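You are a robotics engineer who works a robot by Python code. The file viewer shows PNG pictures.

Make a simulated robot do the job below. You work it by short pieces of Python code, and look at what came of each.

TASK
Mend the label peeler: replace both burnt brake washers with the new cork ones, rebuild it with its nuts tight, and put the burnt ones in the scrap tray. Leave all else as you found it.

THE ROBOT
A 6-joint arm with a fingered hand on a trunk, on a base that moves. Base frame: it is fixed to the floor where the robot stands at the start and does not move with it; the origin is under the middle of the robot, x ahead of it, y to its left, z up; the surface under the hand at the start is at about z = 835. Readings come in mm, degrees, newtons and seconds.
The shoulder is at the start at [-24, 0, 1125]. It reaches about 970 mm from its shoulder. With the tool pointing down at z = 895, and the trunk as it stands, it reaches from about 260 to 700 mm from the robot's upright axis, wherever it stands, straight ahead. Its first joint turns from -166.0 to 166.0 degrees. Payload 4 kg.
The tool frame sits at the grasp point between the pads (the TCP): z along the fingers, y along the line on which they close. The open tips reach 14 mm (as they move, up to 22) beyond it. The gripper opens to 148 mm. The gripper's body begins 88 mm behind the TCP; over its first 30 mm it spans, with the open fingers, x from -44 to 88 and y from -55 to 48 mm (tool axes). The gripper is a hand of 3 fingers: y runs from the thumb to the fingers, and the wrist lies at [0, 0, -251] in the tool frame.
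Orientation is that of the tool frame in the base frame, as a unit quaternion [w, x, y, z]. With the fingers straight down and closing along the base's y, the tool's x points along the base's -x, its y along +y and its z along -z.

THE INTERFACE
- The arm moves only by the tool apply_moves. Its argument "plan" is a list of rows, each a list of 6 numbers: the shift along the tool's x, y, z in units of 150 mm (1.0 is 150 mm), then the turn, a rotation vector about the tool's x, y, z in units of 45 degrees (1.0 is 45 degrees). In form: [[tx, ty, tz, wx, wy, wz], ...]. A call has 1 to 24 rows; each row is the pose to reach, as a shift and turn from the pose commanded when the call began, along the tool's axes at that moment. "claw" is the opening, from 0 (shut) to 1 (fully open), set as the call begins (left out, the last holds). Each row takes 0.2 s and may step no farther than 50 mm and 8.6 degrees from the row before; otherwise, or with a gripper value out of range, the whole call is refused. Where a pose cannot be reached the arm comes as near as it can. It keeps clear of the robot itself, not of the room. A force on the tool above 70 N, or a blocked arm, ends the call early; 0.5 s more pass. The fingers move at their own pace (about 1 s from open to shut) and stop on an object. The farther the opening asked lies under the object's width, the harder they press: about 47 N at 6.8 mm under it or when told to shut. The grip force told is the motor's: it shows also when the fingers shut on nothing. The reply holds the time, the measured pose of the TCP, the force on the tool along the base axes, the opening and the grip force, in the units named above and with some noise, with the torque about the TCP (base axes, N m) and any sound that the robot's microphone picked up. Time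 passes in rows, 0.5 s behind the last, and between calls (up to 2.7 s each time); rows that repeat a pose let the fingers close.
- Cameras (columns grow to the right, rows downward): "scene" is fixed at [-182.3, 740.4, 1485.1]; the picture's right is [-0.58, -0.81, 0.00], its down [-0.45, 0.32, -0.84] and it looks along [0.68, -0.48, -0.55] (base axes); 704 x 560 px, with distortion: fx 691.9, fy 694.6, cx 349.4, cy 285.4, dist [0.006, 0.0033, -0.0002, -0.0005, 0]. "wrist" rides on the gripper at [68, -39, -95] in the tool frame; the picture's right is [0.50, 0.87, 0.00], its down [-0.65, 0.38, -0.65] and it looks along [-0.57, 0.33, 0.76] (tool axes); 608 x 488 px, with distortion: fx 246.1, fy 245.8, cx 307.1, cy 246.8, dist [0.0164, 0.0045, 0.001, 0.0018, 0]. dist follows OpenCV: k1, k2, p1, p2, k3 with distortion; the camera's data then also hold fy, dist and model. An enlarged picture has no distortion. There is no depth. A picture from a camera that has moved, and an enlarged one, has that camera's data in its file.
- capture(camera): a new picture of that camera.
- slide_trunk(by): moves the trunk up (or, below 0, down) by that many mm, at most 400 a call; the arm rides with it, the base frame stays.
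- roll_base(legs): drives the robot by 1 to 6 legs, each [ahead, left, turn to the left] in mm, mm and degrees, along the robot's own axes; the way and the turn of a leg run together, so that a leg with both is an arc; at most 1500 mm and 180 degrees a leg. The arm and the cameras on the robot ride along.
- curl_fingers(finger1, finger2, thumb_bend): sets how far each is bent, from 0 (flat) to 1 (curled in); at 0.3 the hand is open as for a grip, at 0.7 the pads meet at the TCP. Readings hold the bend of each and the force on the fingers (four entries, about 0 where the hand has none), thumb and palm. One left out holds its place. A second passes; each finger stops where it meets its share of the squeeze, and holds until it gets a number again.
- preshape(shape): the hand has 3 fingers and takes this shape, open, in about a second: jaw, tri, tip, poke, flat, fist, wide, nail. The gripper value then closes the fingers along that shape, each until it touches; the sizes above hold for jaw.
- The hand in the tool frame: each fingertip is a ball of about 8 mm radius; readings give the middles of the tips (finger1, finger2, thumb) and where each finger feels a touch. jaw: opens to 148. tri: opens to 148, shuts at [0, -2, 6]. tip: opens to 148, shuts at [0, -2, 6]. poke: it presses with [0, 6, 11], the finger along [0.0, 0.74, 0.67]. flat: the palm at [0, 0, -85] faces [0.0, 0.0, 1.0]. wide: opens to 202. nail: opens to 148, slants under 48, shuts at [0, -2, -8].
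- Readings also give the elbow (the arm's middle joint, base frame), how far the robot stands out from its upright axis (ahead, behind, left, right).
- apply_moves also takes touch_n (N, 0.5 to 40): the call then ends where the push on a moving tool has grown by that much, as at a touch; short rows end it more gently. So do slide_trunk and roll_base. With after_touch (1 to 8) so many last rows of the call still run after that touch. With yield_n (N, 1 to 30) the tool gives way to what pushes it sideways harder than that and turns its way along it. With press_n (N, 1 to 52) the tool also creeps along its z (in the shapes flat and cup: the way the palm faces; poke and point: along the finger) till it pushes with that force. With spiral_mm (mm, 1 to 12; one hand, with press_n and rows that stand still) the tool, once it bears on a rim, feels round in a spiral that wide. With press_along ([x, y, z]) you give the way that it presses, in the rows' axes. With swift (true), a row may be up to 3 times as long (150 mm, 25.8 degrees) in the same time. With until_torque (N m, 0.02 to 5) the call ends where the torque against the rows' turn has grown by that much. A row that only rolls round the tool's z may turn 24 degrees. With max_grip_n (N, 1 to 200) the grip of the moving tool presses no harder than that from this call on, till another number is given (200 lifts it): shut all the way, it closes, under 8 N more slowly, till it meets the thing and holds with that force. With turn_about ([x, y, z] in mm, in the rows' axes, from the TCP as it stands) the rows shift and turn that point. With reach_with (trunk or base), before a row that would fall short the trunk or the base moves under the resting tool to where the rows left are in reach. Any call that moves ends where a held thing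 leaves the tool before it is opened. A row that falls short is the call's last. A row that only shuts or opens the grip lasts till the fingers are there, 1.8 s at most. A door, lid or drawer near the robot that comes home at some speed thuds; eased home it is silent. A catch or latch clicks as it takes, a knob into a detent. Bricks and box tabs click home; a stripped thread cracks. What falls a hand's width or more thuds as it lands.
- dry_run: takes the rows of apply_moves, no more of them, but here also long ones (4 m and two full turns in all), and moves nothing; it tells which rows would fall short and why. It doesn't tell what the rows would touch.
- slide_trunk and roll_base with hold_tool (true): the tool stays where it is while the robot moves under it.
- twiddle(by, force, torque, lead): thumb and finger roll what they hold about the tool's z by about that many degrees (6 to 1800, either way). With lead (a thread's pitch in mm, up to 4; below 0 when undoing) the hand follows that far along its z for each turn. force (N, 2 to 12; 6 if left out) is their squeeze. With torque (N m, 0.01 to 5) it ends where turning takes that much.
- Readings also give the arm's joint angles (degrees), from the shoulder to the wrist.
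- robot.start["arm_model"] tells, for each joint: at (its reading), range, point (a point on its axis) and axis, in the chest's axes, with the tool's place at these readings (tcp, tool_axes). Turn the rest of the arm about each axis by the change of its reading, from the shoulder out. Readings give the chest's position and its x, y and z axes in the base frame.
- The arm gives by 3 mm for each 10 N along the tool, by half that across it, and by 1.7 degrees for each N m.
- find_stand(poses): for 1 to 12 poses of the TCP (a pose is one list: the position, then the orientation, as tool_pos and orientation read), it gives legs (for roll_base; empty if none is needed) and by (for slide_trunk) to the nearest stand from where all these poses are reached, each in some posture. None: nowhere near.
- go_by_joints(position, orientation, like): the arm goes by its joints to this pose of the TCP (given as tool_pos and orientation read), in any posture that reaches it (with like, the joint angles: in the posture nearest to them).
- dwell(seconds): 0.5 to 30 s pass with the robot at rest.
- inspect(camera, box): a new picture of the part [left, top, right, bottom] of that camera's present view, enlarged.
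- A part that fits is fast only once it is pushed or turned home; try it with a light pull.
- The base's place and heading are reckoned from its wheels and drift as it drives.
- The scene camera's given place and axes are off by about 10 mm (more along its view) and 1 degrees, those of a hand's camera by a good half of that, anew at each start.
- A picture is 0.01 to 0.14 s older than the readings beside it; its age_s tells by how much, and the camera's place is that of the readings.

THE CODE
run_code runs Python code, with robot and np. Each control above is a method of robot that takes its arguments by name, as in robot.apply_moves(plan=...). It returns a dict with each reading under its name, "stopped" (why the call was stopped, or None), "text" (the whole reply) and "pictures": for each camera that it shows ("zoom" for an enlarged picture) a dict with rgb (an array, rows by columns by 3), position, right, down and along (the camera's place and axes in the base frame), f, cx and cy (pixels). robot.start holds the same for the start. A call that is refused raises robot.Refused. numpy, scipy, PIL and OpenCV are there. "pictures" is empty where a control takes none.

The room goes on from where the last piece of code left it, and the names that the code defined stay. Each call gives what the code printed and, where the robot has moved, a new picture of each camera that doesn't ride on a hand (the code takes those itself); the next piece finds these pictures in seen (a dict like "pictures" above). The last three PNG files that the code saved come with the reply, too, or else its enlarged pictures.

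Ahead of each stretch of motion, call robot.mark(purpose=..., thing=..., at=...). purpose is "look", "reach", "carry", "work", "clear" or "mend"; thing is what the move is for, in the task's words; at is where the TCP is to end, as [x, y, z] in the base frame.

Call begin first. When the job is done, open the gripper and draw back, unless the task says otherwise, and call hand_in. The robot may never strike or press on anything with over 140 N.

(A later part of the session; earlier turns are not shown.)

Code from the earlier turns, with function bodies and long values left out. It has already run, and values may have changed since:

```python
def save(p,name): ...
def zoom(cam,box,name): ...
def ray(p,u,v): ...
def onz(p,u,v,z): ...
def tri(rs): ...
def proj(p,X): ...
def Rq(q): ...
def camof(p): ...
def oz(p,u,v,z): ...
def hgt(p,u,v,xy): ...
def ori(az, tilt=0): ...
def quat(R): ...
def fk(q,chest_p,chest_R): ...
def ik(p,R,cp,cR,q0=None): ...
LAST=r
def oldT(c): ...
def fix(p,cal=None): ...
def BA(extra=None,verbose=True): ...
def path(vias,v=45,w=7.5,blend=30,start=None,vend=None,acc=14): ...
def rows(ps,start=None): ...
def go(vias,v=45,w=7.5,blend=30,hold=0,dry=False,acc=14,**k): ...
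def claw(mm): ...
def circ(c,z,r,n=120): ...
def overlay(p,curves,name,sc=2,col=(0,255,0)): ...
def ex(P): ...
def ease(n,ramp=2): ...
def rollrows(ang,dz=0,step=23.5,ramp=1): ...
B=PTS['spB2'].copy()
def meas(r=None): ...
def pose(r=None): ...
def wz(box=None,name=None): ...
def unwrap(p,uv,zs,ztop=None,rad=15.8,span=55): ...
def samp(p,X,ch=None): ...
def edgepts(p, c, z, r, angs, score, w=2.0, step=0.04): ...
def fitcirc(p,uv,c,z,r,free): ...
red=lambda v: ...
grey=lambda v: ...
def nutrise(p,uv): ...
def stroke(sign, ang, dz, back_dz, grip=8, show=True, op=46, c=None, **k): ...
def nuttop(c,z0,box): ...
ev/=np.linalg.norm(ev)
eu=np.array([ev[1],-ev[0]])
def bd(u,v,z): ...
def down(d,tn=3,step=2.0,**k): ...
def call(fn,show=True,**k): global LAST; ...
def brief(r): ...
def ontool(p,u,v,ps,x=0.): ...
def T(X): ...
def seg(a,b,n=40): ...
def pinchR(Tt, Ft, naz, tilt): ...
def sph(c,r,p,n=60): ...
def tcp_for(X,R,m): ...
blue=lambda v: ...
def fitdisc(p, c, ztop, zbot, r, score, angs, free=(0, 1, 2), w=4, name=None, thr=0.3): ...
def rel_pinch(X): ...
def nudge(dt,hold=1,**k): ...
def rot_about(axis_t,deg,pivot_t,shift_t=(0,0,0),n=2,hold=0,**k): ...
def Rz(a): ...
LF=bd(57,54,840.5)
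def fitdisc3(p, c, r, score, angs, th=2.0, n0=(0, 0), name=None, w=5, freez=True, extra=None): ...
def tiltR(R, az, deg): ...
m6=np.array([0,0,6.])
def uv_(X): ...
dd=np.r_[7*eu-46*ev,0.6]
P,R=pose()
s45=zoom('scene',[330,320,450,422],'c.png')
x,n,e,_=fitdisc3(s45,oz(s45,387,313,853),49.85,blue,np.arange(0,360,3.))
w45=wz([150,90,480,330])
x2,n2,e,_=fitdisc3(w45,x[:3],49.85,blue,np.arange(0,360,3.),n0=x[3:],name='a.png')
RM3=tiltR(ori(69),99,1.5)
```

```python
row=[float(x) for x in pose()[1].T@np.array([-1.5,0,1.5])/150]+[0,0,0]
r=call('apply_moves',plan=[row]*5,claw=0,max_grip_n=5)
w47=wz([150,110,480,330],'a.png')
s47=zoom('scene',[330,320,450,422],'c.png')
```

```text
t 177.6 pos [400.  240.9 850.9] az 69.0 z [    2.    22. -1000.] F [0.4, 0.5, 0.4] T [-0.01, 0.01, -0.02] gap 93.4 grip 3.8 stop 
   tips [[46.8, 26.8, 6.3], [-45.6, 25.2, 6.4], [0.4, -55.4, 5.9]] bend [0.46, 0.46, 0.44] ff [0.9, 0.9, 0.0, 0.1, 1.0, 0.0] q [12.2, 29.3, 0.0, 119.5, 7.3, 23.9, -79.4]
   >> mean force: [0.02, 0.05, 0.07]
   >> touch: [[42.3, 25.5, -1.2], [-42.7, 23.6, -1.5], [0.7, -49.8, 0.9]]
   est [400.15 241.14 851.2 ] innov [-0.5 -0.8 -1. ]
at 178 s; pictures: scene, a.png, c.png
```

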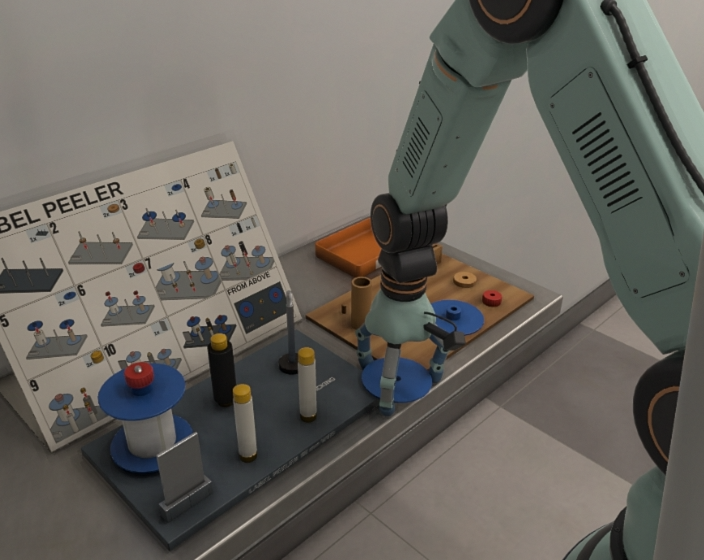

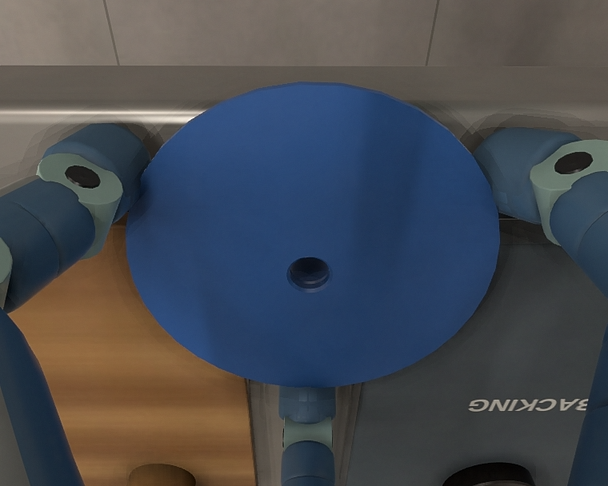

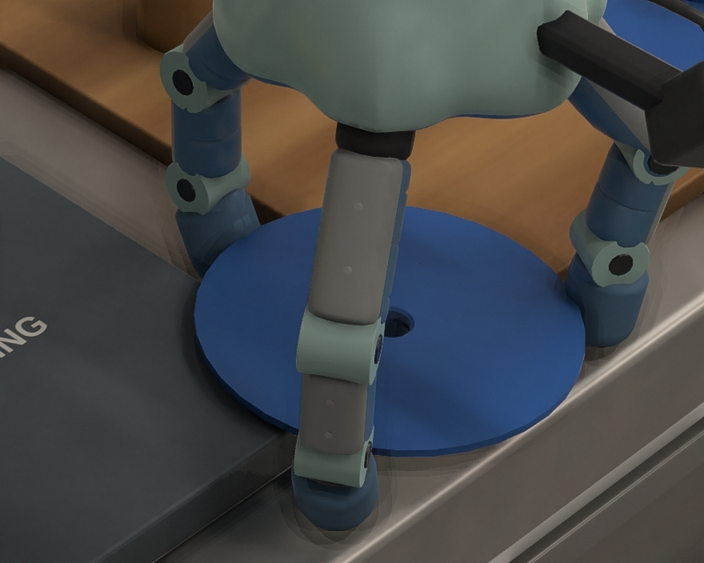

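```python
P,R=pose()
r=go([(P+[0,0,4],None,2,3),(P+[6,-2,40],None)],v=10,acc=4,max_grip_n=8)
w48=wz([150,110,480,330],'a.png')
def chest(): return np.array(LAST['chest position']),np.array(LAST['chest axes']).T
def iks(p,R):
    out=[]
    for s5,s6 in ((60,60),(-60,60),(100,-60),(-100,-60)):
        for s7 in (-120,0,120):
            q0=np.array([30,40,0,100,s5,s6,s7],float);q,e=ik(np.array(p,float),R,*chest(),q0)
            if e<1 and not any(np.abs(q-o).max()<2 for o in out): out.append(q)
    return out
for name,c in (('flange',np.array([472.3,62.4,875])),('nut',np.array([468.6,-23,871.5]))):
    for A in (-20,0,20,40,60):
        a=np.radians(A);p=c-40*np.array([np.cos(a),np.sin(a),0])
        print(name,A,[np.round(q).tolist() for q in iks(p,ori(A+180,-78))])
for A in (0,20,40,60):
    a=np.radians(A);p=np.r_[LF[:2],880]-38*np.array([np.cos(a),np.sin(a),0])
    print('put',A,[np.round(q).tolist() for q in iks(p,ori(A,62))])
```

```text
t 179.4 pos [405.  239.4 890.9] az 69.0 z [    2.    22. -1000.] F [0.1, 0.4, 0.0] T [0.01, 0.02, 0.02] gap 73.3 grip 8.3 stop 
   tips [[36.3, 19.2, 4.5], [-34.6, 20.2, 4.7], [-0.6, -47.8, 6.2]] bend [0.52, 0.53, 0.48] ff [7.2, 7.1, 0.0, 0.0, 8.9, 0.0] q [12.6, 24.4, 0.0, 118.6, 6.1, 29.7, -78.4]
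   >> touch: [[44.2, 23.6, -16.0], [-43.5, 24.1, -16.1], [0.1, -43.8, 1.5]]
   est [405.69 239.24 891.08] innov [-1.15  0.26 -0.3 ]
flange -20 []
flange 0 [[48.0, 57.0, 0.0, 133.0, 140.0, 93.0, -5.0]]
flange 20 [[57.0, 57.0, 0.0, 120.0, 111.0, 84.0, 1.0]]
flange 40 [[60.0, 61.0, 0.0, 101.0, 88.0, 85.0, 14.0], [60.0, 61.0, 0.0, 101.0, -92.0, -85.0, -166.0]]
flange 60 [[58.0, 68.0, 0.0, 78.0, 71.0, 94.0, 26.0], [58.0, 68.0, 0.0, 78.0, -109.0, -94.0, -154.0]]
nut -20 [[45.0, 57.0, 0.0, 133.0, 163.0, 94.0, 1.0]]
nut 0 [[59.0, 58.0, 0.0, 123.0, 130.0, 86.0, 0.0]]
nut 20 [[65.0, 61.0, 0.0, 107.0, -77.0, -83.0, -169.0], [65.0, 61.0, 0.0, 107.0, 103.0, 83.0, 11.0]]
nut 40 [[65.0, 67.0, 0.0, 85.0, 82.0, 88.0, 24.0], [65.0, 67.0, 0.0, 85.0, -98.0, -88.0, -156.0]]
nut 60 [[63.0, 77.0, 0.0, 56.0, 68.0, 102.0, 37.0], [63.0, 77.0, 0.0, 56.0, -112.0, -102.0, -143.0]]
put 0 []
put 20 [[44.0, 43.0, 0.0, 138.0, -54.0, -70.0, -3.0]]
put 40 [[49.0, 45.0, 0.0, 124.0, -84.0, -67.0, 8.0]]
put 60 [[49.0, 50.0, 0.0, 106.0, 73.0, 72.0, -161.0], [49.0, 50.0, 0.0, 106.0, -107.0, -72.0, 19.0]]
at 179 s; pictures: scene, a.png
```

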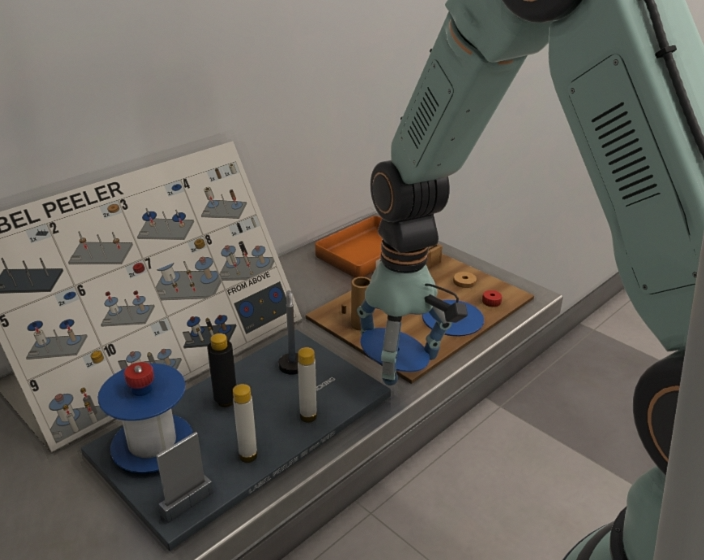

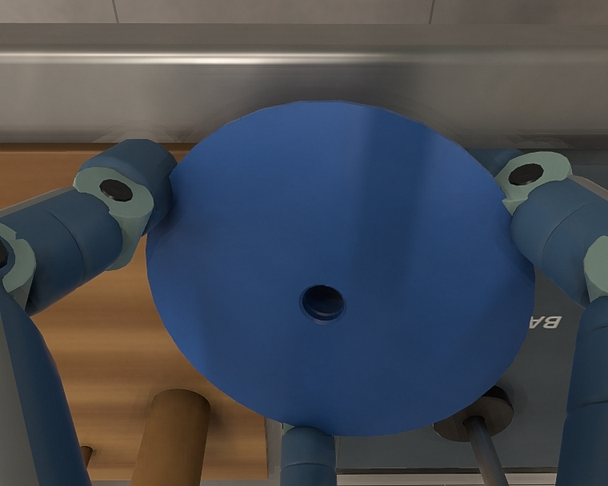

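```python
P,R=pose()
c0=P+R@np.array([0,3,-12.]);n0=R@np.array([0,-.22,-1]);n0/=np.linalg.norm(n0)
nn=(np.degrees(-n0[1]),np.degrees(n0[0]))
x2,n2,e,k=fitdisc3(w48,c0,49.85,blue,np.arange(0,360,3.),n0=nn,name='a.png');print(x2,n2,e,k)
s48=zoom('scene',[335,290,465,400])if False else zoom('scene',[335,290,465,400],'b.png')
x,n,e,k=fitdisc3(s48,x2[:3],49.85,blue,np.arange(0,360,3.),n0=x2[3:],name='c.png');print(x,n,e,k)
print('in tool',R.T@(x2[:3]-P),R.T@n2,R.T@(x[:3]-P),R.T@n)
```

```text
[406.31 242.22 901.51  15.2   -4.81] [-0.08 -0.26  0.96] 0.09 116
[404.72 242.35 901.67  14.67  -5.35] [-0.09 -0.25  0.96] 0.2 95
in tool [  0.54   3.22 -10.36] [-0.01 -0.25 -0.97] [  2.08   2.77 -10.52] [ 0.   -0.25 -0.97]
at 179 s; pictures: a.png, b.png, c.png
```

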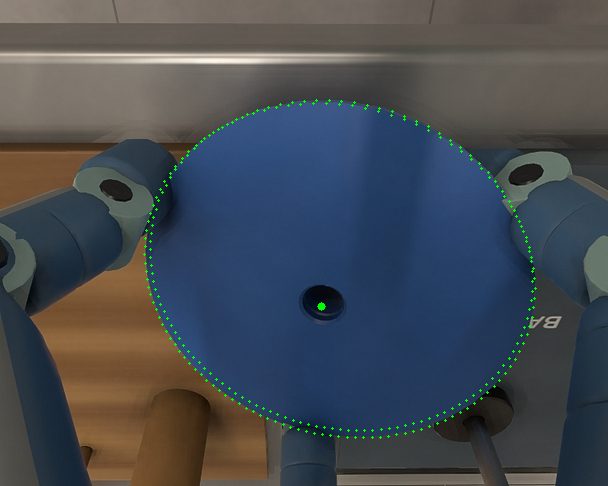

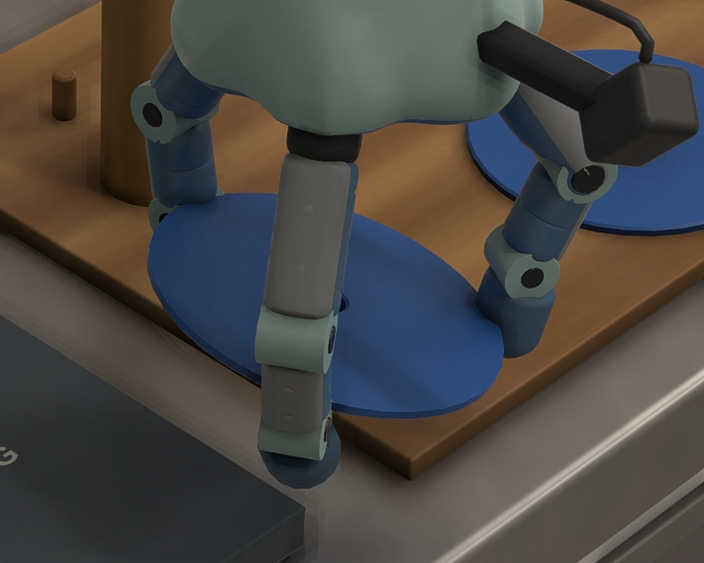

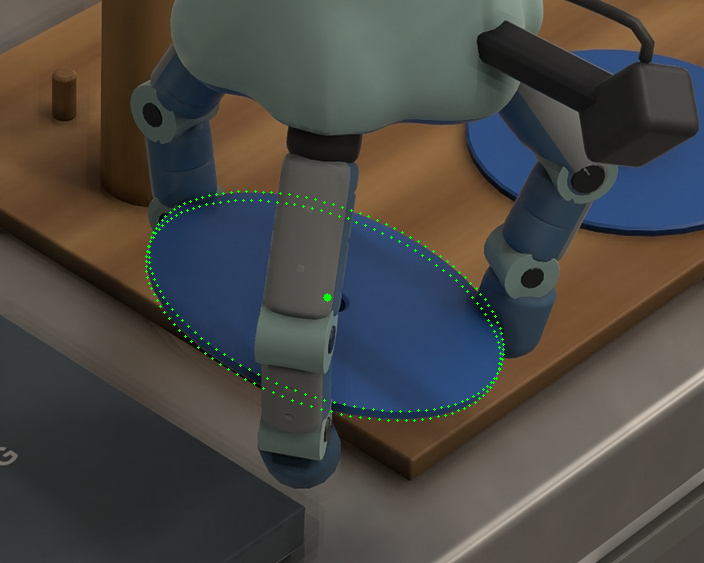

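```python
mH=np.array([1,7.5,7.1]);NBp=np.array([468.8,-23.0,855.0])
robot.mark(purpose='mend',thing='lower flange of the backing reel',at=[471,-17,862])
P,R=pose()
def spin(vias,ang,v=30,acc=8,n=None):
    # a path of the TCP with a plain roll about the tool's z along it
    ps=path([(a[0],None)+tuple(a[2:]) for a in vias],v=v,acc=acc);pl=rows(ps);e=ease(len(pl),3)
    for w,s in zip(pl,e): w[5]=float(ang*s/45)
    return pl
pl=spin([([425,190,905],None,40),([468,-10,900],None)],200,v=24,acc=6);print(len(pl),np.diff([0]+[w[5]*45 for w in pl]).max())
try: r=call('apply_moves',plan=pl)
except robot.Refused as e: print('refused',e)
```

```text
14 18.181818181818194
refused row 2 steps farther than a row can; nothing moved
at 179 s; pictures: scene
```

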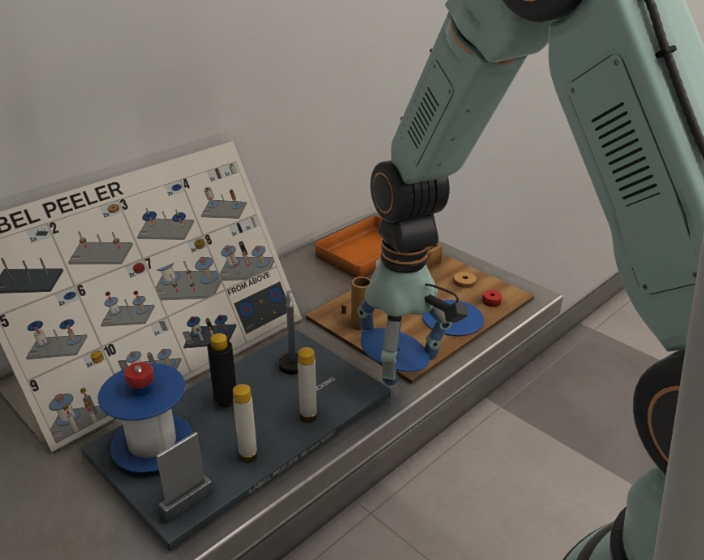

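```python
RN=ori(-140,-12)
r=go([([425,170,903],ori(20),50),([465,20,900],ori(-85))],v=30,w=8.2,acc=14)
if not r['stopped']:
    r=go([(tcp_for(NBp+[0,0,22],ori(-125,-9),mH),ori(-125,-9),10),(tcp_for(NBp+[0,0,7],RN,mH),RN)],v=20,w=7.5,acc=10)
w49=wz([130,90,500,350])
P,R=pose()
x2,n2,e,k=fitdisc3(w49,P+R@np.array([1,3,-10.4]),49.85,blue,np.arange(0,360,3.),name='a.png');print(x2,n2,e,k,'hub bottom',x2[:3]-18*n2)
s49=zoom('scene',[435,230,555,326],'c.png')
```

```text
t 181.5 pos [427.3 161.2 901.9] az 15.6 z [    1.     2. -1000.] F [0.8, 0.3, -0.4] T [-0.03, 0.0, 0.0] gap 38.9 grip 0.0 stop stopped in row 9: the held thing left the tool; the commanded pose is now the measured one
   tips [[22.3, 12.8, 5.3], [-22.3, 12.4, 5.7], [-0.3, -29.8, 5.8]] bend [0.6, 0.61, 0.58] ff [0.0, 0.0, 0.0, 0.0, 0.0, 0.0] q [21.5, 26.7, 0.0, 111.8, 5.2, 34.6, -32.9]
   est [427.3 161.2 901.9] innov None
[430.67 162.51 911.78   3.66   0.69] [ 0.01 -0.06  1.  ] 0.82 99 hub bottom [430.45 163.66 893.82]
at 183 s; pictures: scene, a.png, c.png
```

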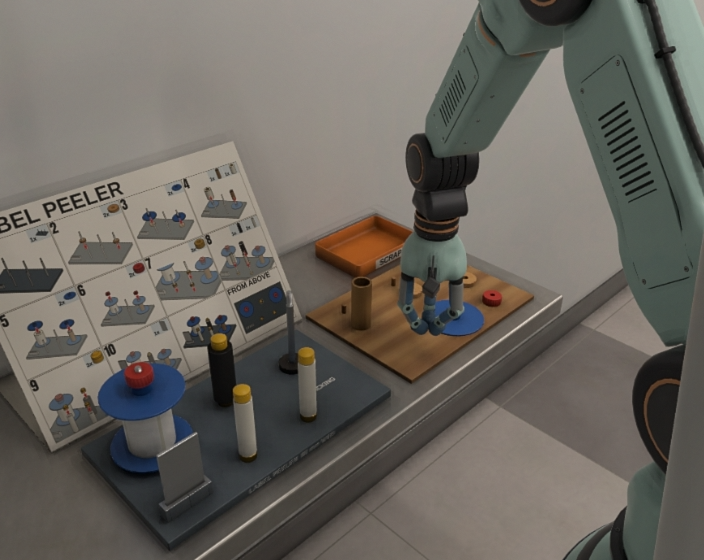

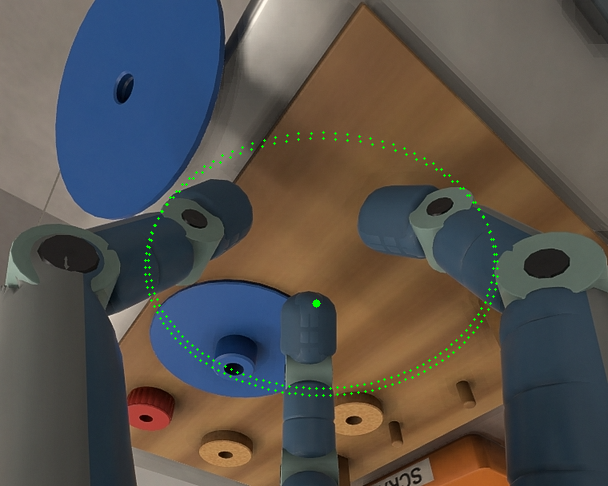

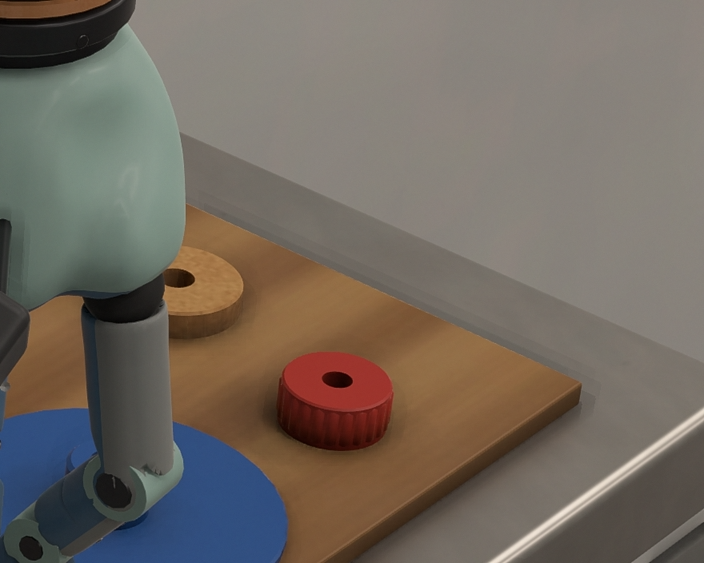

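```python
print(LAST['text'])
w50=wz(None,'a.png')
s50=robot.capture(camera='scene')['pictures']['scene'];save(s50,'b.png')
```

```text
clock: 181.5
tool_pos: [427.3, 161.2, 901.9]
orientation: [0.0, 0.605, 0.797, 0.001]
contact_force: [0.8, 0.3, -0.4]
torque: [-0.03, 0.0, 0.0]
finger_gap: 38.9
finger_force: 0.0
shape: jaw
bend: [0.6, 0.61, 0.58]
finger forces: [0.0, 0.0, 0.0, 0.0, 0.0, 0.0]
fingertips: [[22.3, 12.8, 5.3], [-22.3, 12.4, 5.7], [-0.3, -29.8, 5.8]]
joint angles: [21.5, 26.7, 0.0, 111.8, 5.2, 34.6, -32.9]
elbow: [209.9, 221.7, 1418.1]
joints allow a turn about the tool's z of: [200.0, -140.0]
trunk travel left (down, up): [-275.0, 42.0]
robot x, y, heading: [-1.7, 267.2, 8.3]
stands out: [469.0, 278.0, 331.0, 260.0]
chest position: [-57.7, 259.8, 1129.6]
chest axes: [[0.9806, 0.1449, -0.1321], [-0.1463, 0.9892, -0.0005], [0.1306, 0.0198, 0.9912]]
stopped in row 9: the held thing left the tool; the commanded pose is now the measured one
at 183 s; pictures: a.png, b.png
```

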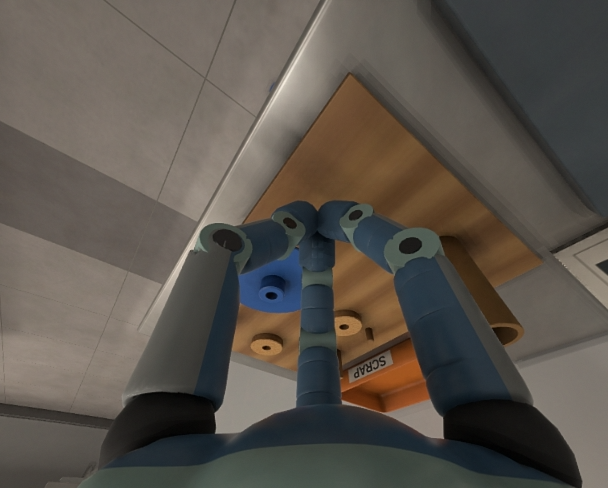

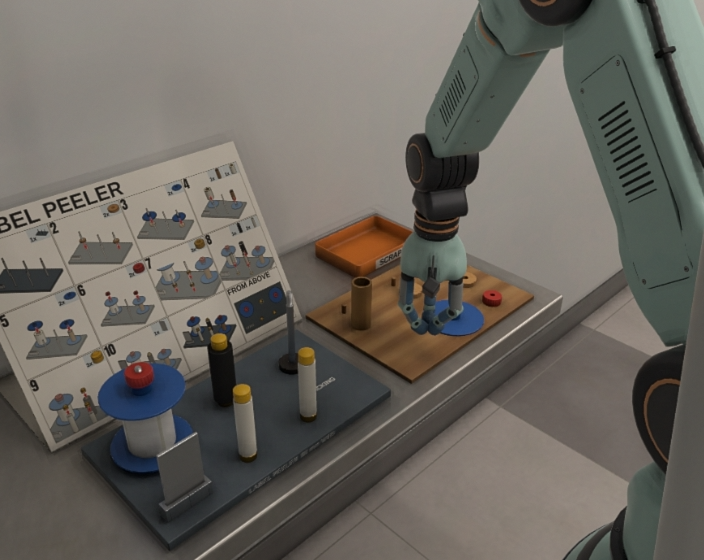

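```python
w51=wz([235,55,315,119],'a.png')
print(oz(w50,273,86,3))
s51=zoom('scene',[380,380,704,560],'b.png')
for x,y in [(330,180),(300,100)]:
    for az,t in [(60,0),(0,20),(-60,0)]:
        print(x,y,az,t,robot.find_stand(poses=[[x,y,22]+quat(ori(az,t))])['text'])
```

```text
[369.26  32.18   3.  ]
330 180 60 0 legs: None
by: None
330 180 0 20 legs: None
by: None
330 180 -60 0 legs: None
by: None
300 100 60 0 legs: None
by: None
300 100 0 20 legs: None
by: None
300 100 -60 0 legs: None
by: None
at 183 s; pictures: scene, a.png, b.png
```

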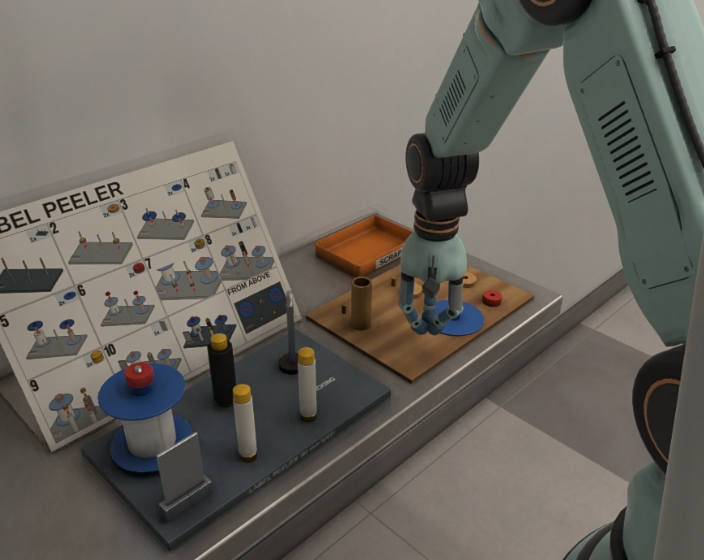

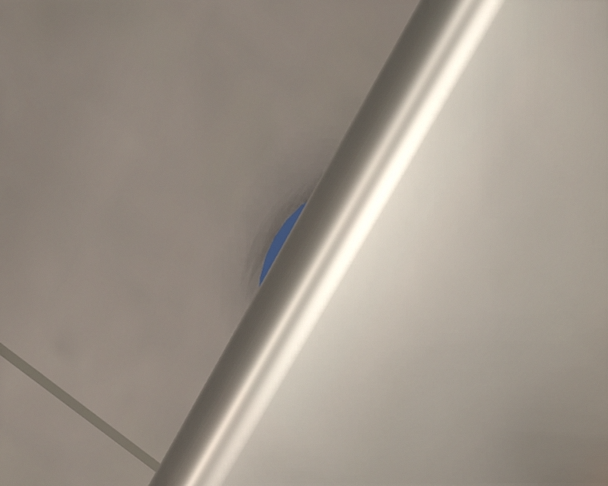

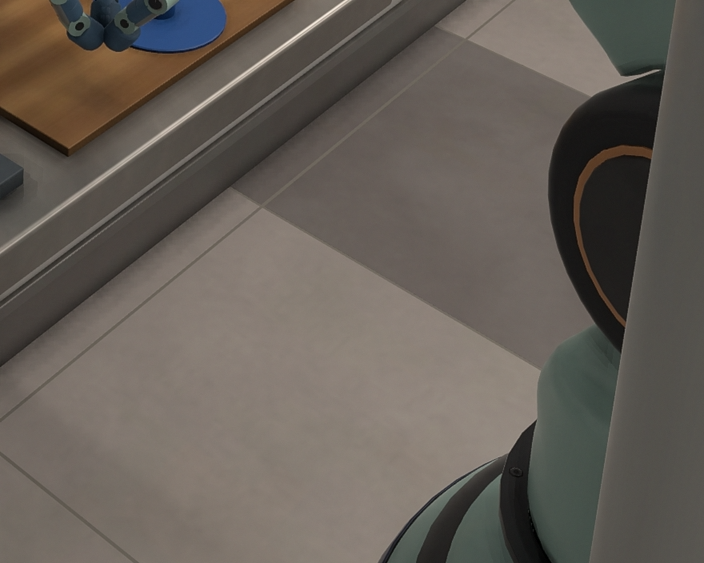

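```python
for z in (300,200,150,100,70,45):
    out=[]
    for az,t in [(60,0),(8,15),(8,30),(188,15)]:
        q=robot.find_stand(poses=[[380,300,z]+quat(ori(az,t))]);out.append((az,t,q.get('legs'),q.get('by')))
    print(z,out)
```

```text
300 [(60, 0, [], -200.0), (8, 15, [], -200.0), (8, 30, [], -200.0), (188, 15, [[75.0, -75.0, 0.0]], -200.0)]
200 [(60, 0, [[75.0, 0.0, 0.0]], -200.0), (8, 15, [[75.0, 0.0, 0.0]], -200.0), (8, 30, [], -200.0), (188, 15, [[150.0, 0.0, 0.0]], -200.0)]
150 [(60, 0, [[150.0, 0.0, 0.0]], -200.0), (8, 15, [[75.0, 0.0, 0.0]], -200.0), (8, 30, [[75.0, -75.0, 0.0], [0.0, 0.0, 15.0]], -200.0), (188, 15, [[225.0, 0.0, 0.0]], -200.0)]
100 [(60, 0, [[75.0, 0.0, 0.0]], -200.0), (8, 15, [[75.0, 0.0, 0.0]], -200.0), (8, 30, [[75.0, -75.0, 0.0], [0.0, 0.0, 15.0]], -200.0), (188, 15, [[150.0, 150.0, 0.0]], -200.0)]
70 [(60, 0, [[150.0, -225.0, 0.0]], -200.0), (8, 15, [[75.0, 75.0, 0.0]], -200.0), (8, 30, None, None), (188, 15, None, None)]
45 [(60, 0, None, None), (8, 15, None, None), (8, 30, None, None), (188, 15, None, None)]
at 183 s; pictures: scene
```

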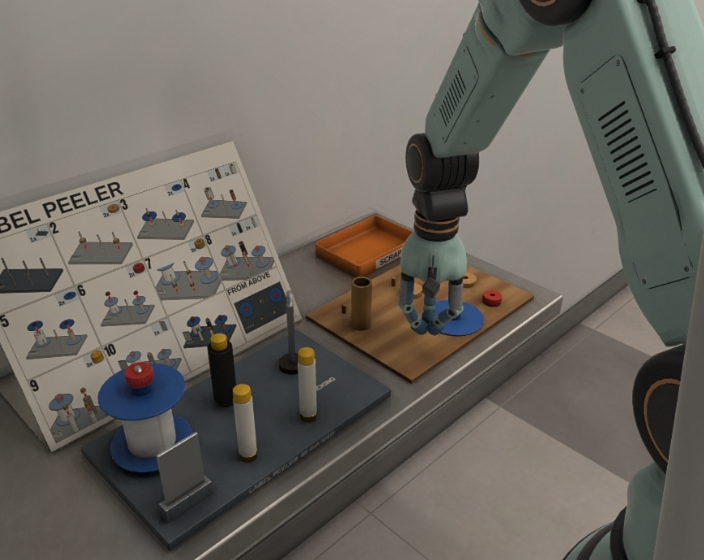

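```python
cp,cR=chest()
for dzz in (-200,-275):
    for d in (300,350,400,450):
        lo=None
        for z in range(200,-100,-10):
            p=np.array([-1.7+d*np.cos(np.radians(8.3)),267.2+d*np.sin(np.radians(8.3)),z])
            q,e=ik(p,ori(60),cp+[0,0,dzz],cR,[0,110,0,50,0,10,-50])
            if e<1: lo=(z,np.round(q))
        print(dzz,d,lo)
for d in (340,380,420):
    p=np.array([-1.7+d*np.cos(np.radians(8.3)),267.2+d*np.sin(np.radians(8.3)),22])
    print(d,robot.dry_run(plan=rows([(p,ori(60))]))['text'])
```

```text
-200 300 (90, array([  0., 116.,   0.,  57.,  -9.,  -0., -43.]))
-200 350 (100, array([  0., 116.,   0.,  49.,   0.,   8., -52.]))
-200 400 (110, array([  0., 118.,   0.,  36.,   0.,  18., -52.]))
-200 450 (140, array([  0., 117.,   0.,  28.,   0.,  27., -52.]))
-275 300 (10, array([  0., 117.,   0.,  55.,   5.,   0., -57.]))
-275 350 (20, array([  0., 117.,   0.,  46.,   0.,   9., -52.]))
-275 400 (40, array([  0., 116.,   0.,  39.,   0.,  17., -52.]))
-275 450 (70, array([  0., 115.,   0.,  32.,   0.,  25., -52.]))
340 would fall short: row 1 (row 1: joint 2 at its end (1 is at the shoulder); short by 278.0 mm and 13.0 degrees; the last pose is in reach with the trunk moved by -250.0 mm; with reach_with the robot looks for a place from which the rows are in reach)
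fingertips at the last pose, as now bent (base frame): [[329.0, 324.0, 15.0], [340.0, 318.0, 15.0], [328.0, 311.0, 15.0]]
380 would fall short: row 1 (row 1: joint 2 at its end (1 is at the shoulder); short by 288.0 mm and 14.0 degrees; the last pose is in reach with the trunk moved by -250.0 mm; with reach_with the robot looks for a place from which the rows are in reach)
fingertips at the last pose, as now bent (base frame): [[369.0, 330.0, 15.0], [380.0, 323.0, 15.0], [368.0, 317.0, 15.0]]
420 would fall short: row 1 (row 1: joint 2 at its end (1 is at the shoulder); short by 302.0 mm and 15.0 degrees; no clear posture reaches the last pose from here; with reach_with the robot looks for a place from which the rows are in reach)
fingertips at the last pose, as now bent (base frame): [[408.0, 336.0, 15.0], [420.0, 329.0, 15.0], [408.0, 322.0, 15.0]]
at 183 s; pictures: scene
```

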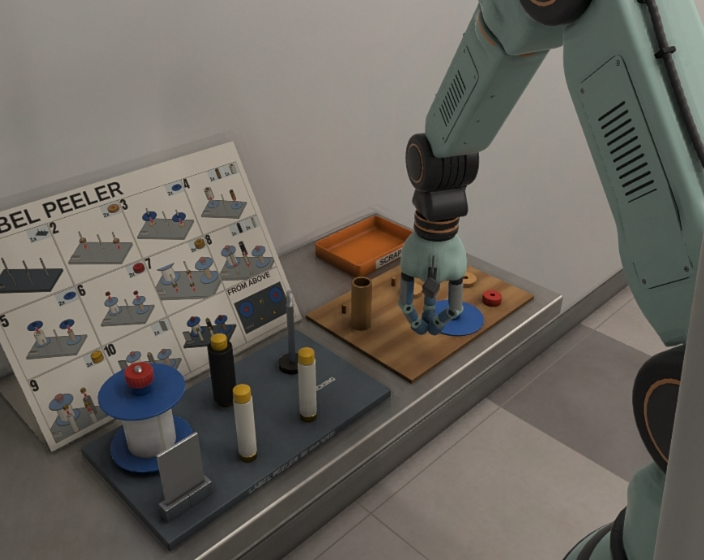

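```python
Ct=np.array([0,-8,6.]);Mw=np.array([18.5,10.7,6.]);Fw=np.array([41,23.7,6.])
def pinch2(naz,tilt,dd=37.6,roll=2.0):
    d=np.array([np.cos(np.radians(dd)),np.sin(np.radians(dd)),np.tan(np.radians(roll))])
    return pinchR(np.zeros(3),d,naz,tilt)
RP,d_,up_,hn_=pinch2(60,25)
m_=Mw+d_*2.5
print('spindle at palm',m_+up_*((-88-m_[2])/up_[2]),'tips h',Ct@up_,Fw@up_)
robot.mark(purpose='reach',thing='burnt brake washer of the backing reel',at=tcp_for([511.2,345.5,859],RP,m_).tolist())
r=call('curl_fingers',finger1=0.435,finger2=0.47,thumb_bend=0.70)
P,R=pose()
v=[(P+[5,10,50],None,30),([480,290,1010],ori(70,10),40),(tcp_for([511.2,345.5,1000],RP,m_),RP,8),(tcp_for([511.2,345.5,985],RP,m_),RP,0,14)]
r=go(v,v=40,acc=10,max_grip_n=10)
w52=wz([230,110,470,302],'a.png')
X=oz(w52,0,0,976.3);print(proj(fix(w52),[511.2,345.5,976.3]))
s52=zoom('scene',[230,220,380,340],'c.png')
```

```text
spindle at palm [ -3.7   49.01 -88.  ] tips h -8.267612305641016 -6.586283311840534
t 184.3 pos [428.4 161.3 902.3] az 15.6 z [    1.     2. -1000.] F [0.2, 0.4, -0.4] T [0.0, -0.03, 0.01] gap 5.6 grip 0.0 stop 
   tips [[13.4, 7.8, 7.6], [-14.5, 7.8, 6.5], [-0.1, -7.9, 5.5]] bend [0.66, 0.66, 0.7] ff [0.0, 0.0, 0.0, 0.0, 0.0, 0.0] q [21.5, 26.7, 0.0, 111.7, 5.2, 34.7, -32.9]
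   >> mean force: [0.03, -0.09, 0.14]
   est [427.74 161.24 902.06] innov [1.1 0.1 0.4]
t 188.1 pos [533.4 332.7 990.9] az 100.5 z [ 181.  381. -907.] F [0.3, 0.2, -0.4] T [0.01, 0.0, 0.04] gap 46.8 grip 0.1 stop 
   tips [[50.4, 29.4, 5.9], [-43.5, 25.1, 5.9], [-0.1, -7.9, 5.5]] bend [0.43, 0.47, 0.7] ff [0.0, 0.1, 0.0, 0.0, 0.0, 0.0] q [11.6, 25.1, 0.0, 99.5, 36.6, 44.2, -126.7]
   est [532.99 333.04 990.92] innov [ 1.35 -1.14 -0.05]
[[321.32 222.28]]
at 188 s; pictures: scene, a.png, c.png
```

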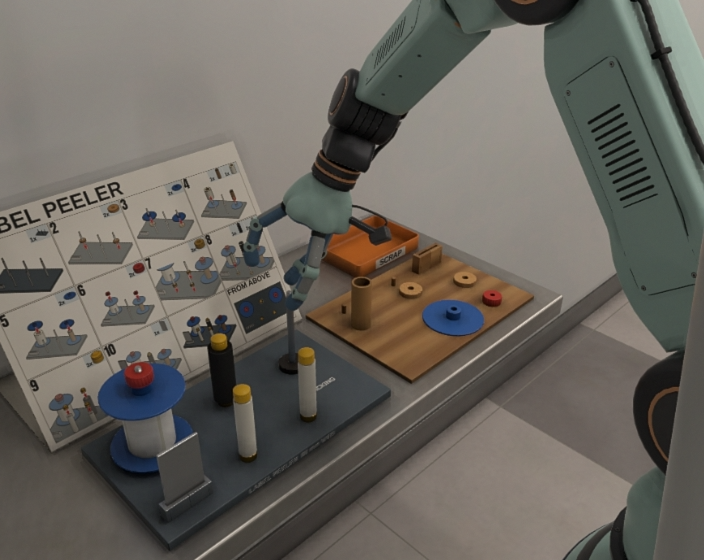

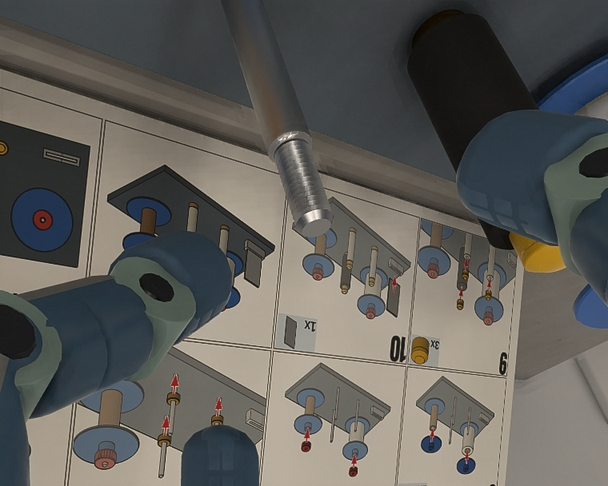

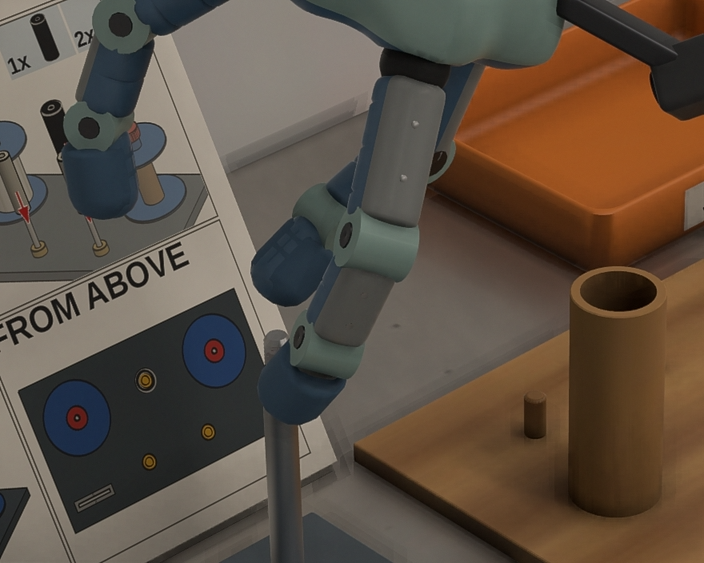

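```python
r=go([(tcp_for([511.2,345.5,874],RP,m_),RP)],v=24,acc=8)
w53=wz([250,120,470,296])
dark=lambda v:-np.log(v.sum(1)+20)
off,e,k=fitdisc(w53,[511.2,345.5],856.3,849,20,dark,np.arange(0,360,5.),free=(0,1),w=4,name='a.png');print(off,e,k)
overlay(w53,[circ(B,856.3,20,60),circ(B,849,20,60),circ(B,857,5.5,20)],'b.png')
s53=zoom('scene',[230,270,380,390],'c.png')
```

```text
t 189.9 pos [530.2 334.1 878.5] az 100.5 z [ 181.  381. -907.] F [0.5, 0.2, -0.3] T [0.03, -0.04, 0.0] gap 46.9 grip 0.0 stop 
   tips [[50.4, 29.4, 5.9], [-43.5, 25.1, 5.9], [-0.1, -7.9, 5.5]] bend [0.43, 0.47, 0.7] ff [0.0, 0.1, 0.0, 0.1, 0.0, 0.0] q [11.2, 36.2, 0.0, 101.8, 47.9, 33.8, -140.7]
   est [530.75 334.02 878.94] innov [-1.85  0.26 -1.45]
[0.85 1.49 0.  ] 0.06 39
at 190 s; pictures: scene, a.png, b.png, c.png
```

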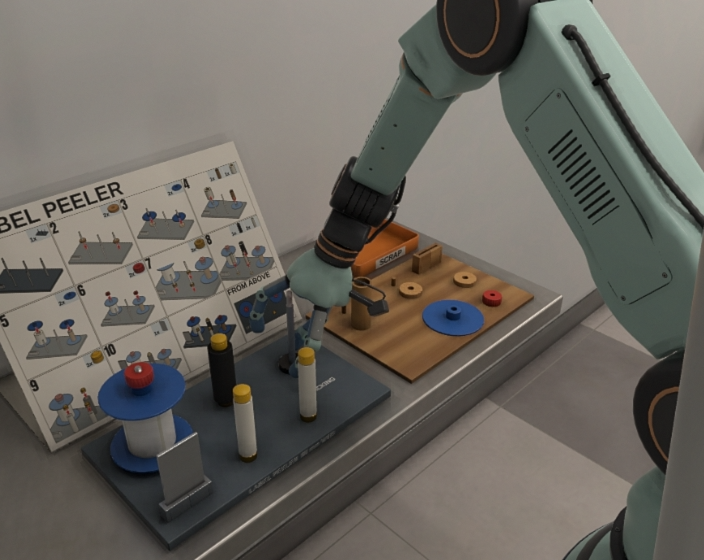

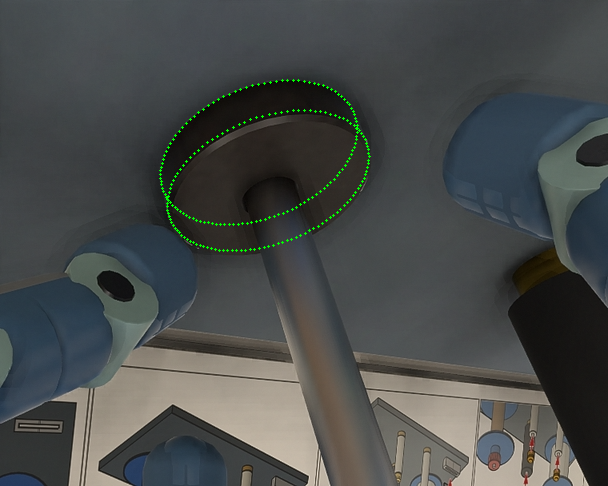

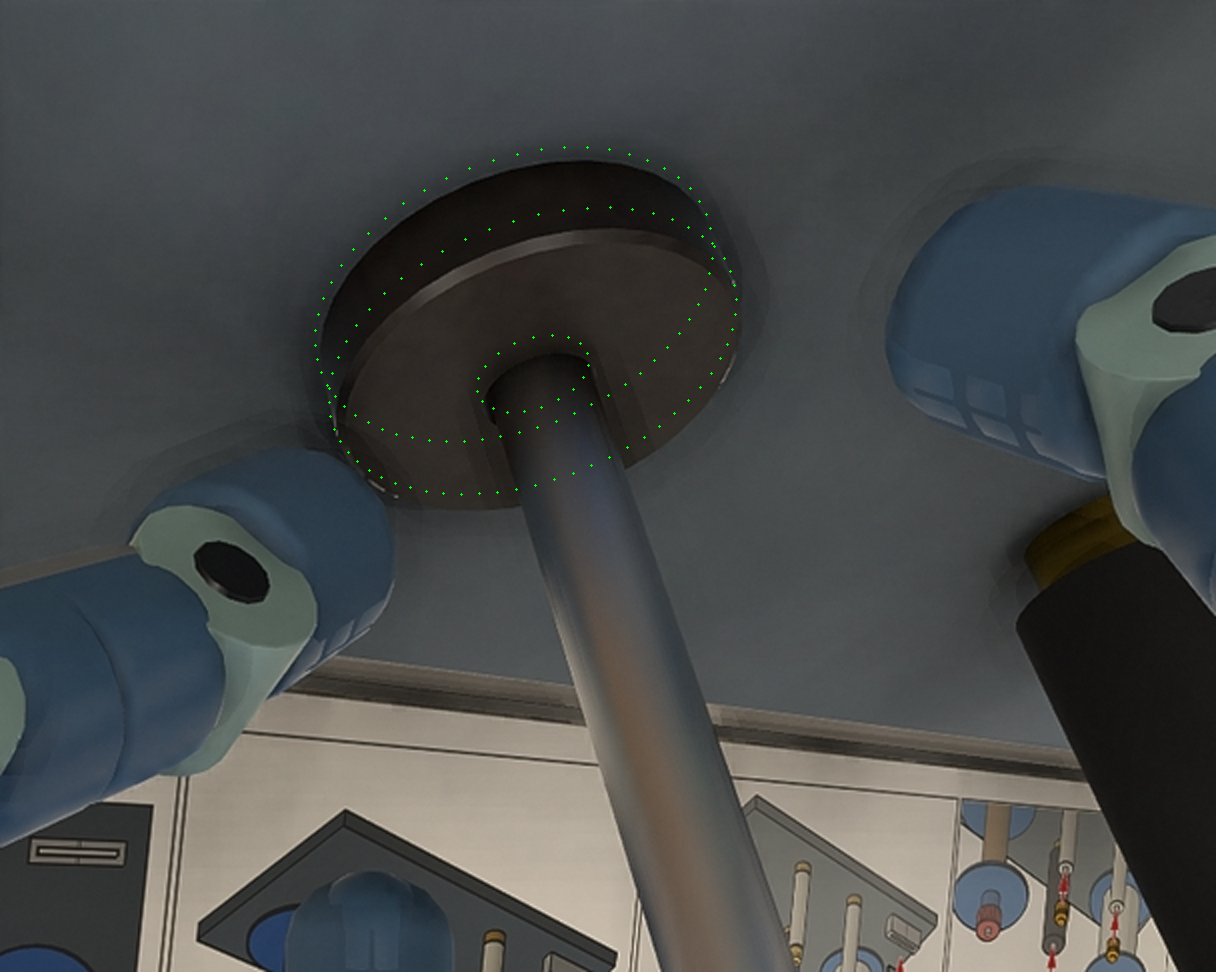

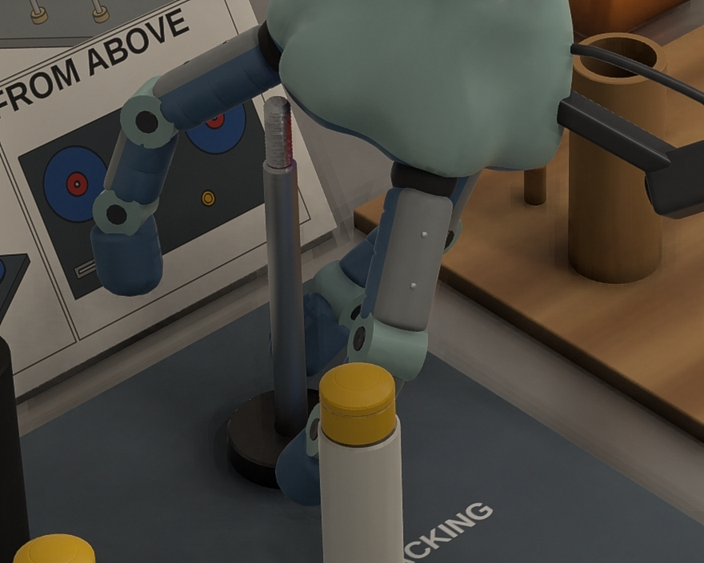

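```python
Bt=np.array([511.8,346.5])
r=go([(tcp_for([*Bt,866],RP,m_),RP,1,6),(tcp_for([*Bt,855],RP,m_),RP,0,2.5)],v=6,touch_n=2.5)
P,R=pose();print('pinch centre',P+R@m_)
w54=wz([250,120,470,296])
off,e,k=fitdisc(w54,[511.2,345.5],856.3,849,20,dark,np.arange(0,360,5.),free=(0,1),w=4,name='a.png');print(off,e,k)
X=np.array([511.2,345.5,858])+off;x=R.T@(X-P)-Mw;print('d,hn,up',x@d_,x@hn_,x@up_)
s54=zoom('scene',[250,290,350,390],'c.png')
```

```text
t 191.4 pos [532.9 335.3 868.6] az 101.0 z [ 179.  385. -905.] F [0.0, -0.3, 0.2] T [0.05, 0.01, -0.01] gap 47.1 grip 1.2 stop stopped in row 5: the force on the tool changed by as much as was asked; the commanded pos
   tips [[50.4, 29.4, 5.9], [-43.5, 25.1, 5.9], [-0.3, -9.1, 5.0]] bend [0.43, 0.47, 0.69] ff [0.1, 0.0, 0.1, 0.0, 1.2, 0.5] q [11.2, 37.8, 0.0, 101.0, 48.7, 33.6, -142.1]
   >> touch: [-, -, [5.8, -9.5, 14.6]]
   est [532.9 335.3 868.6] innov None
pinch centre [512.   346.86 862.65]
[0.95 2.41 0.  ] 0.11 38
d,hn,up 2.8904898871741493 0.9861479845303316 -4.648866134224253
at 191 s; pictures: scene, a.png, c.png
```

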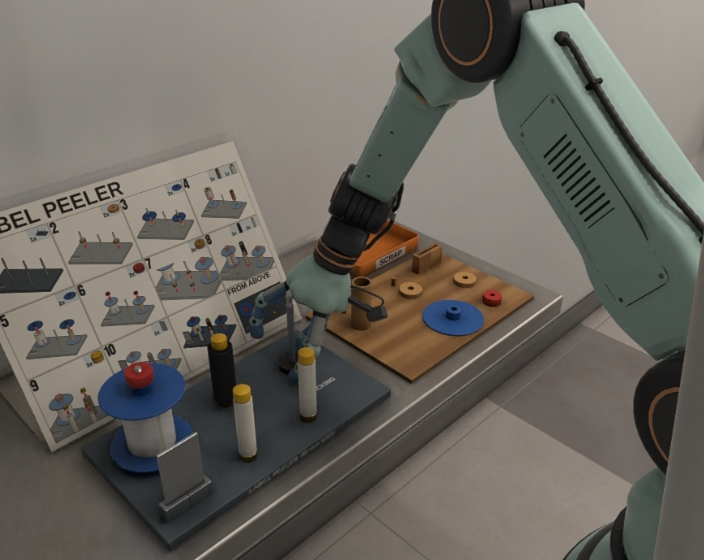

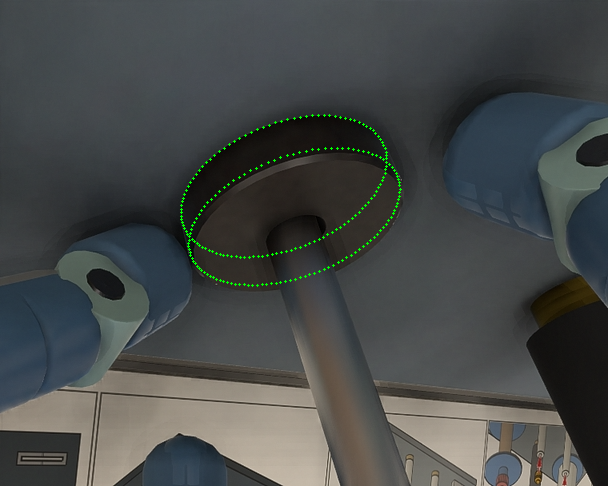

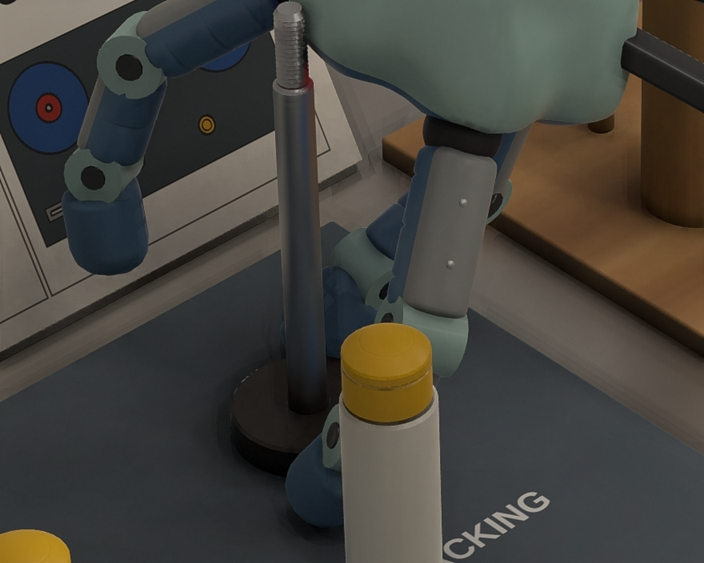

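```python
off,e,k=fitdisc(w54,[511.2,345.5],856.3+1.6,849+1.6,20,dark,np.arange(0,360,5.),free=(0,1),w=4);print(off,e,k)
P,R=pose();X=np.array([511.2,345.5,0])+off
Rn,d_,up_,hn_=pinch2(60,29.5,roll=0.0)
thumb_low=np.array([5.8,-9.5,14.6]);zl=(P+R@thumb_low)[2]
Pn=tcp_for(X,Rn,Mw);Pn[2]=zl+0.5-(Rn@thumb_low)[2]
print(P,Pn,'spindle at palm',Mw+up_*((-88-6)/up_[2]))
r=go([(Pn,Rn)],v=3,w=2.5,acc=5,hold=1)
w55=wz([250,120,470,296])
off,e,k=fitdisc(w55,[511.2,345.5],856.3+1.6,849+1.6,20,dark,np.arange(0,360,5.),free=(0,1),w=4,name='a.png');print(off,e,k)
P,R=pose();X=np.array([511.2,345.5,858])+off;x=R.T@(X-P)-Mw;print('d,hn,up',x@d_,x@hn_,x@up_)
```

```text
[0.08 0.93 0.  ] 0.05 38
[532.9 335.3 868.6] [529.37 335.4  869.31] spindle at palm [-13.95  52.84 -88.  ]
t 192.1 pos [532.6 335.5 868.7] az 101.3 z [ 178.  387. -905.] F [-0.3, -0.5, 1.2] T [0.03, -0.01, 0.03] gap 46.7 grip 0.2 stop stopped in row 2: the held thing left the tool; the commanded pose is now the measured one
   tips [[50.4, 29.4, 5.9], [-43.5, 25.1, 5.9], [0.4, -8.3, 5.8]] bend [0.43, 0.47, 0.69] ff [0.0, 0.1, 0.0, 0.0, 0.0, 0.2] q [11.2, 37.8, 0.0, 101.1, 49.1, 33.7, -142.7]
   est [532.6 335.5 868.7] innov None
[-1.95 -1.27  0.  ] 0.14 38
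d,hn,up 3.1373570148172423 -3.1501130228541667 -5.106385585288861
at 192 s; pictures: scene, a.png
```

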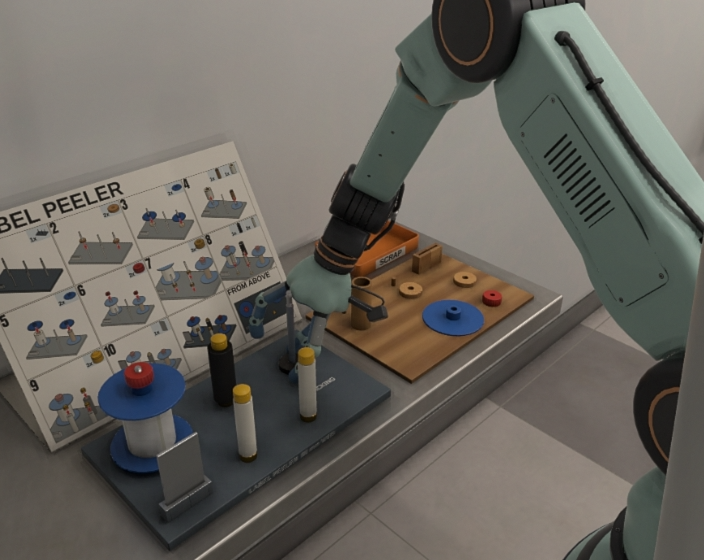

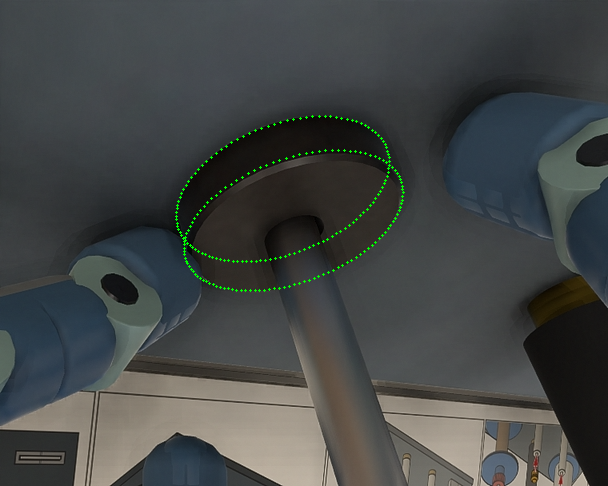

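```python
r=go([(Pn,Rn)],v=3,w=2.5,acc=5,hold=1)
w55=wz([250,120,470,296])
off,e,k=fitdisc(w55,[511.2,345.5],856.3+1.6,849+1.6,20,dark,np.arange(0,360,5.),free=(0,1),w=4,name='a.png');print(off,e,k)
P,R=pose();X=np.array([511.2,345.5,858])+off;x=R.T@(X-P)-Mw;print('d,hn,up',x@d_,x@hn_,x@up_)
s55=zoom('scene',[250,290,350,390],'c.png')
```

```text
t 193.2 pos [529.3 335.2 870.5] az 101.1 z [ 248.  425. -871.] F [0.4, -0.1, 1.4] T [0.04, 0.0, -0.03] gap 47.4 grip 0.1 stop 
   tips [[50.4, 29.4, 5.9], [-43.5, 25.1, 5.9], [0.4, -8.3, 5.8]] bend [0.43, 0.47, 0.7] ff [0.4, 0.0, 0.0, 0.1, 0.0, 0.0] q [12.4, 36.8, 0.0, 105.3, 62.1, 31.8, -155.5]
   >> touch: [[54.9, 26.0, 15.3], -, -]
   est [529.34 335.32 869.79] innov [-0.07 -0.2   1.19]
[-0.25 -0.51  0.  ] 0.06 35
d,hn,up -0.42521324644748404 -1.3865132110947087 -5.186880902901192
at 193 s; pictures: scene, a.png, c.png
```

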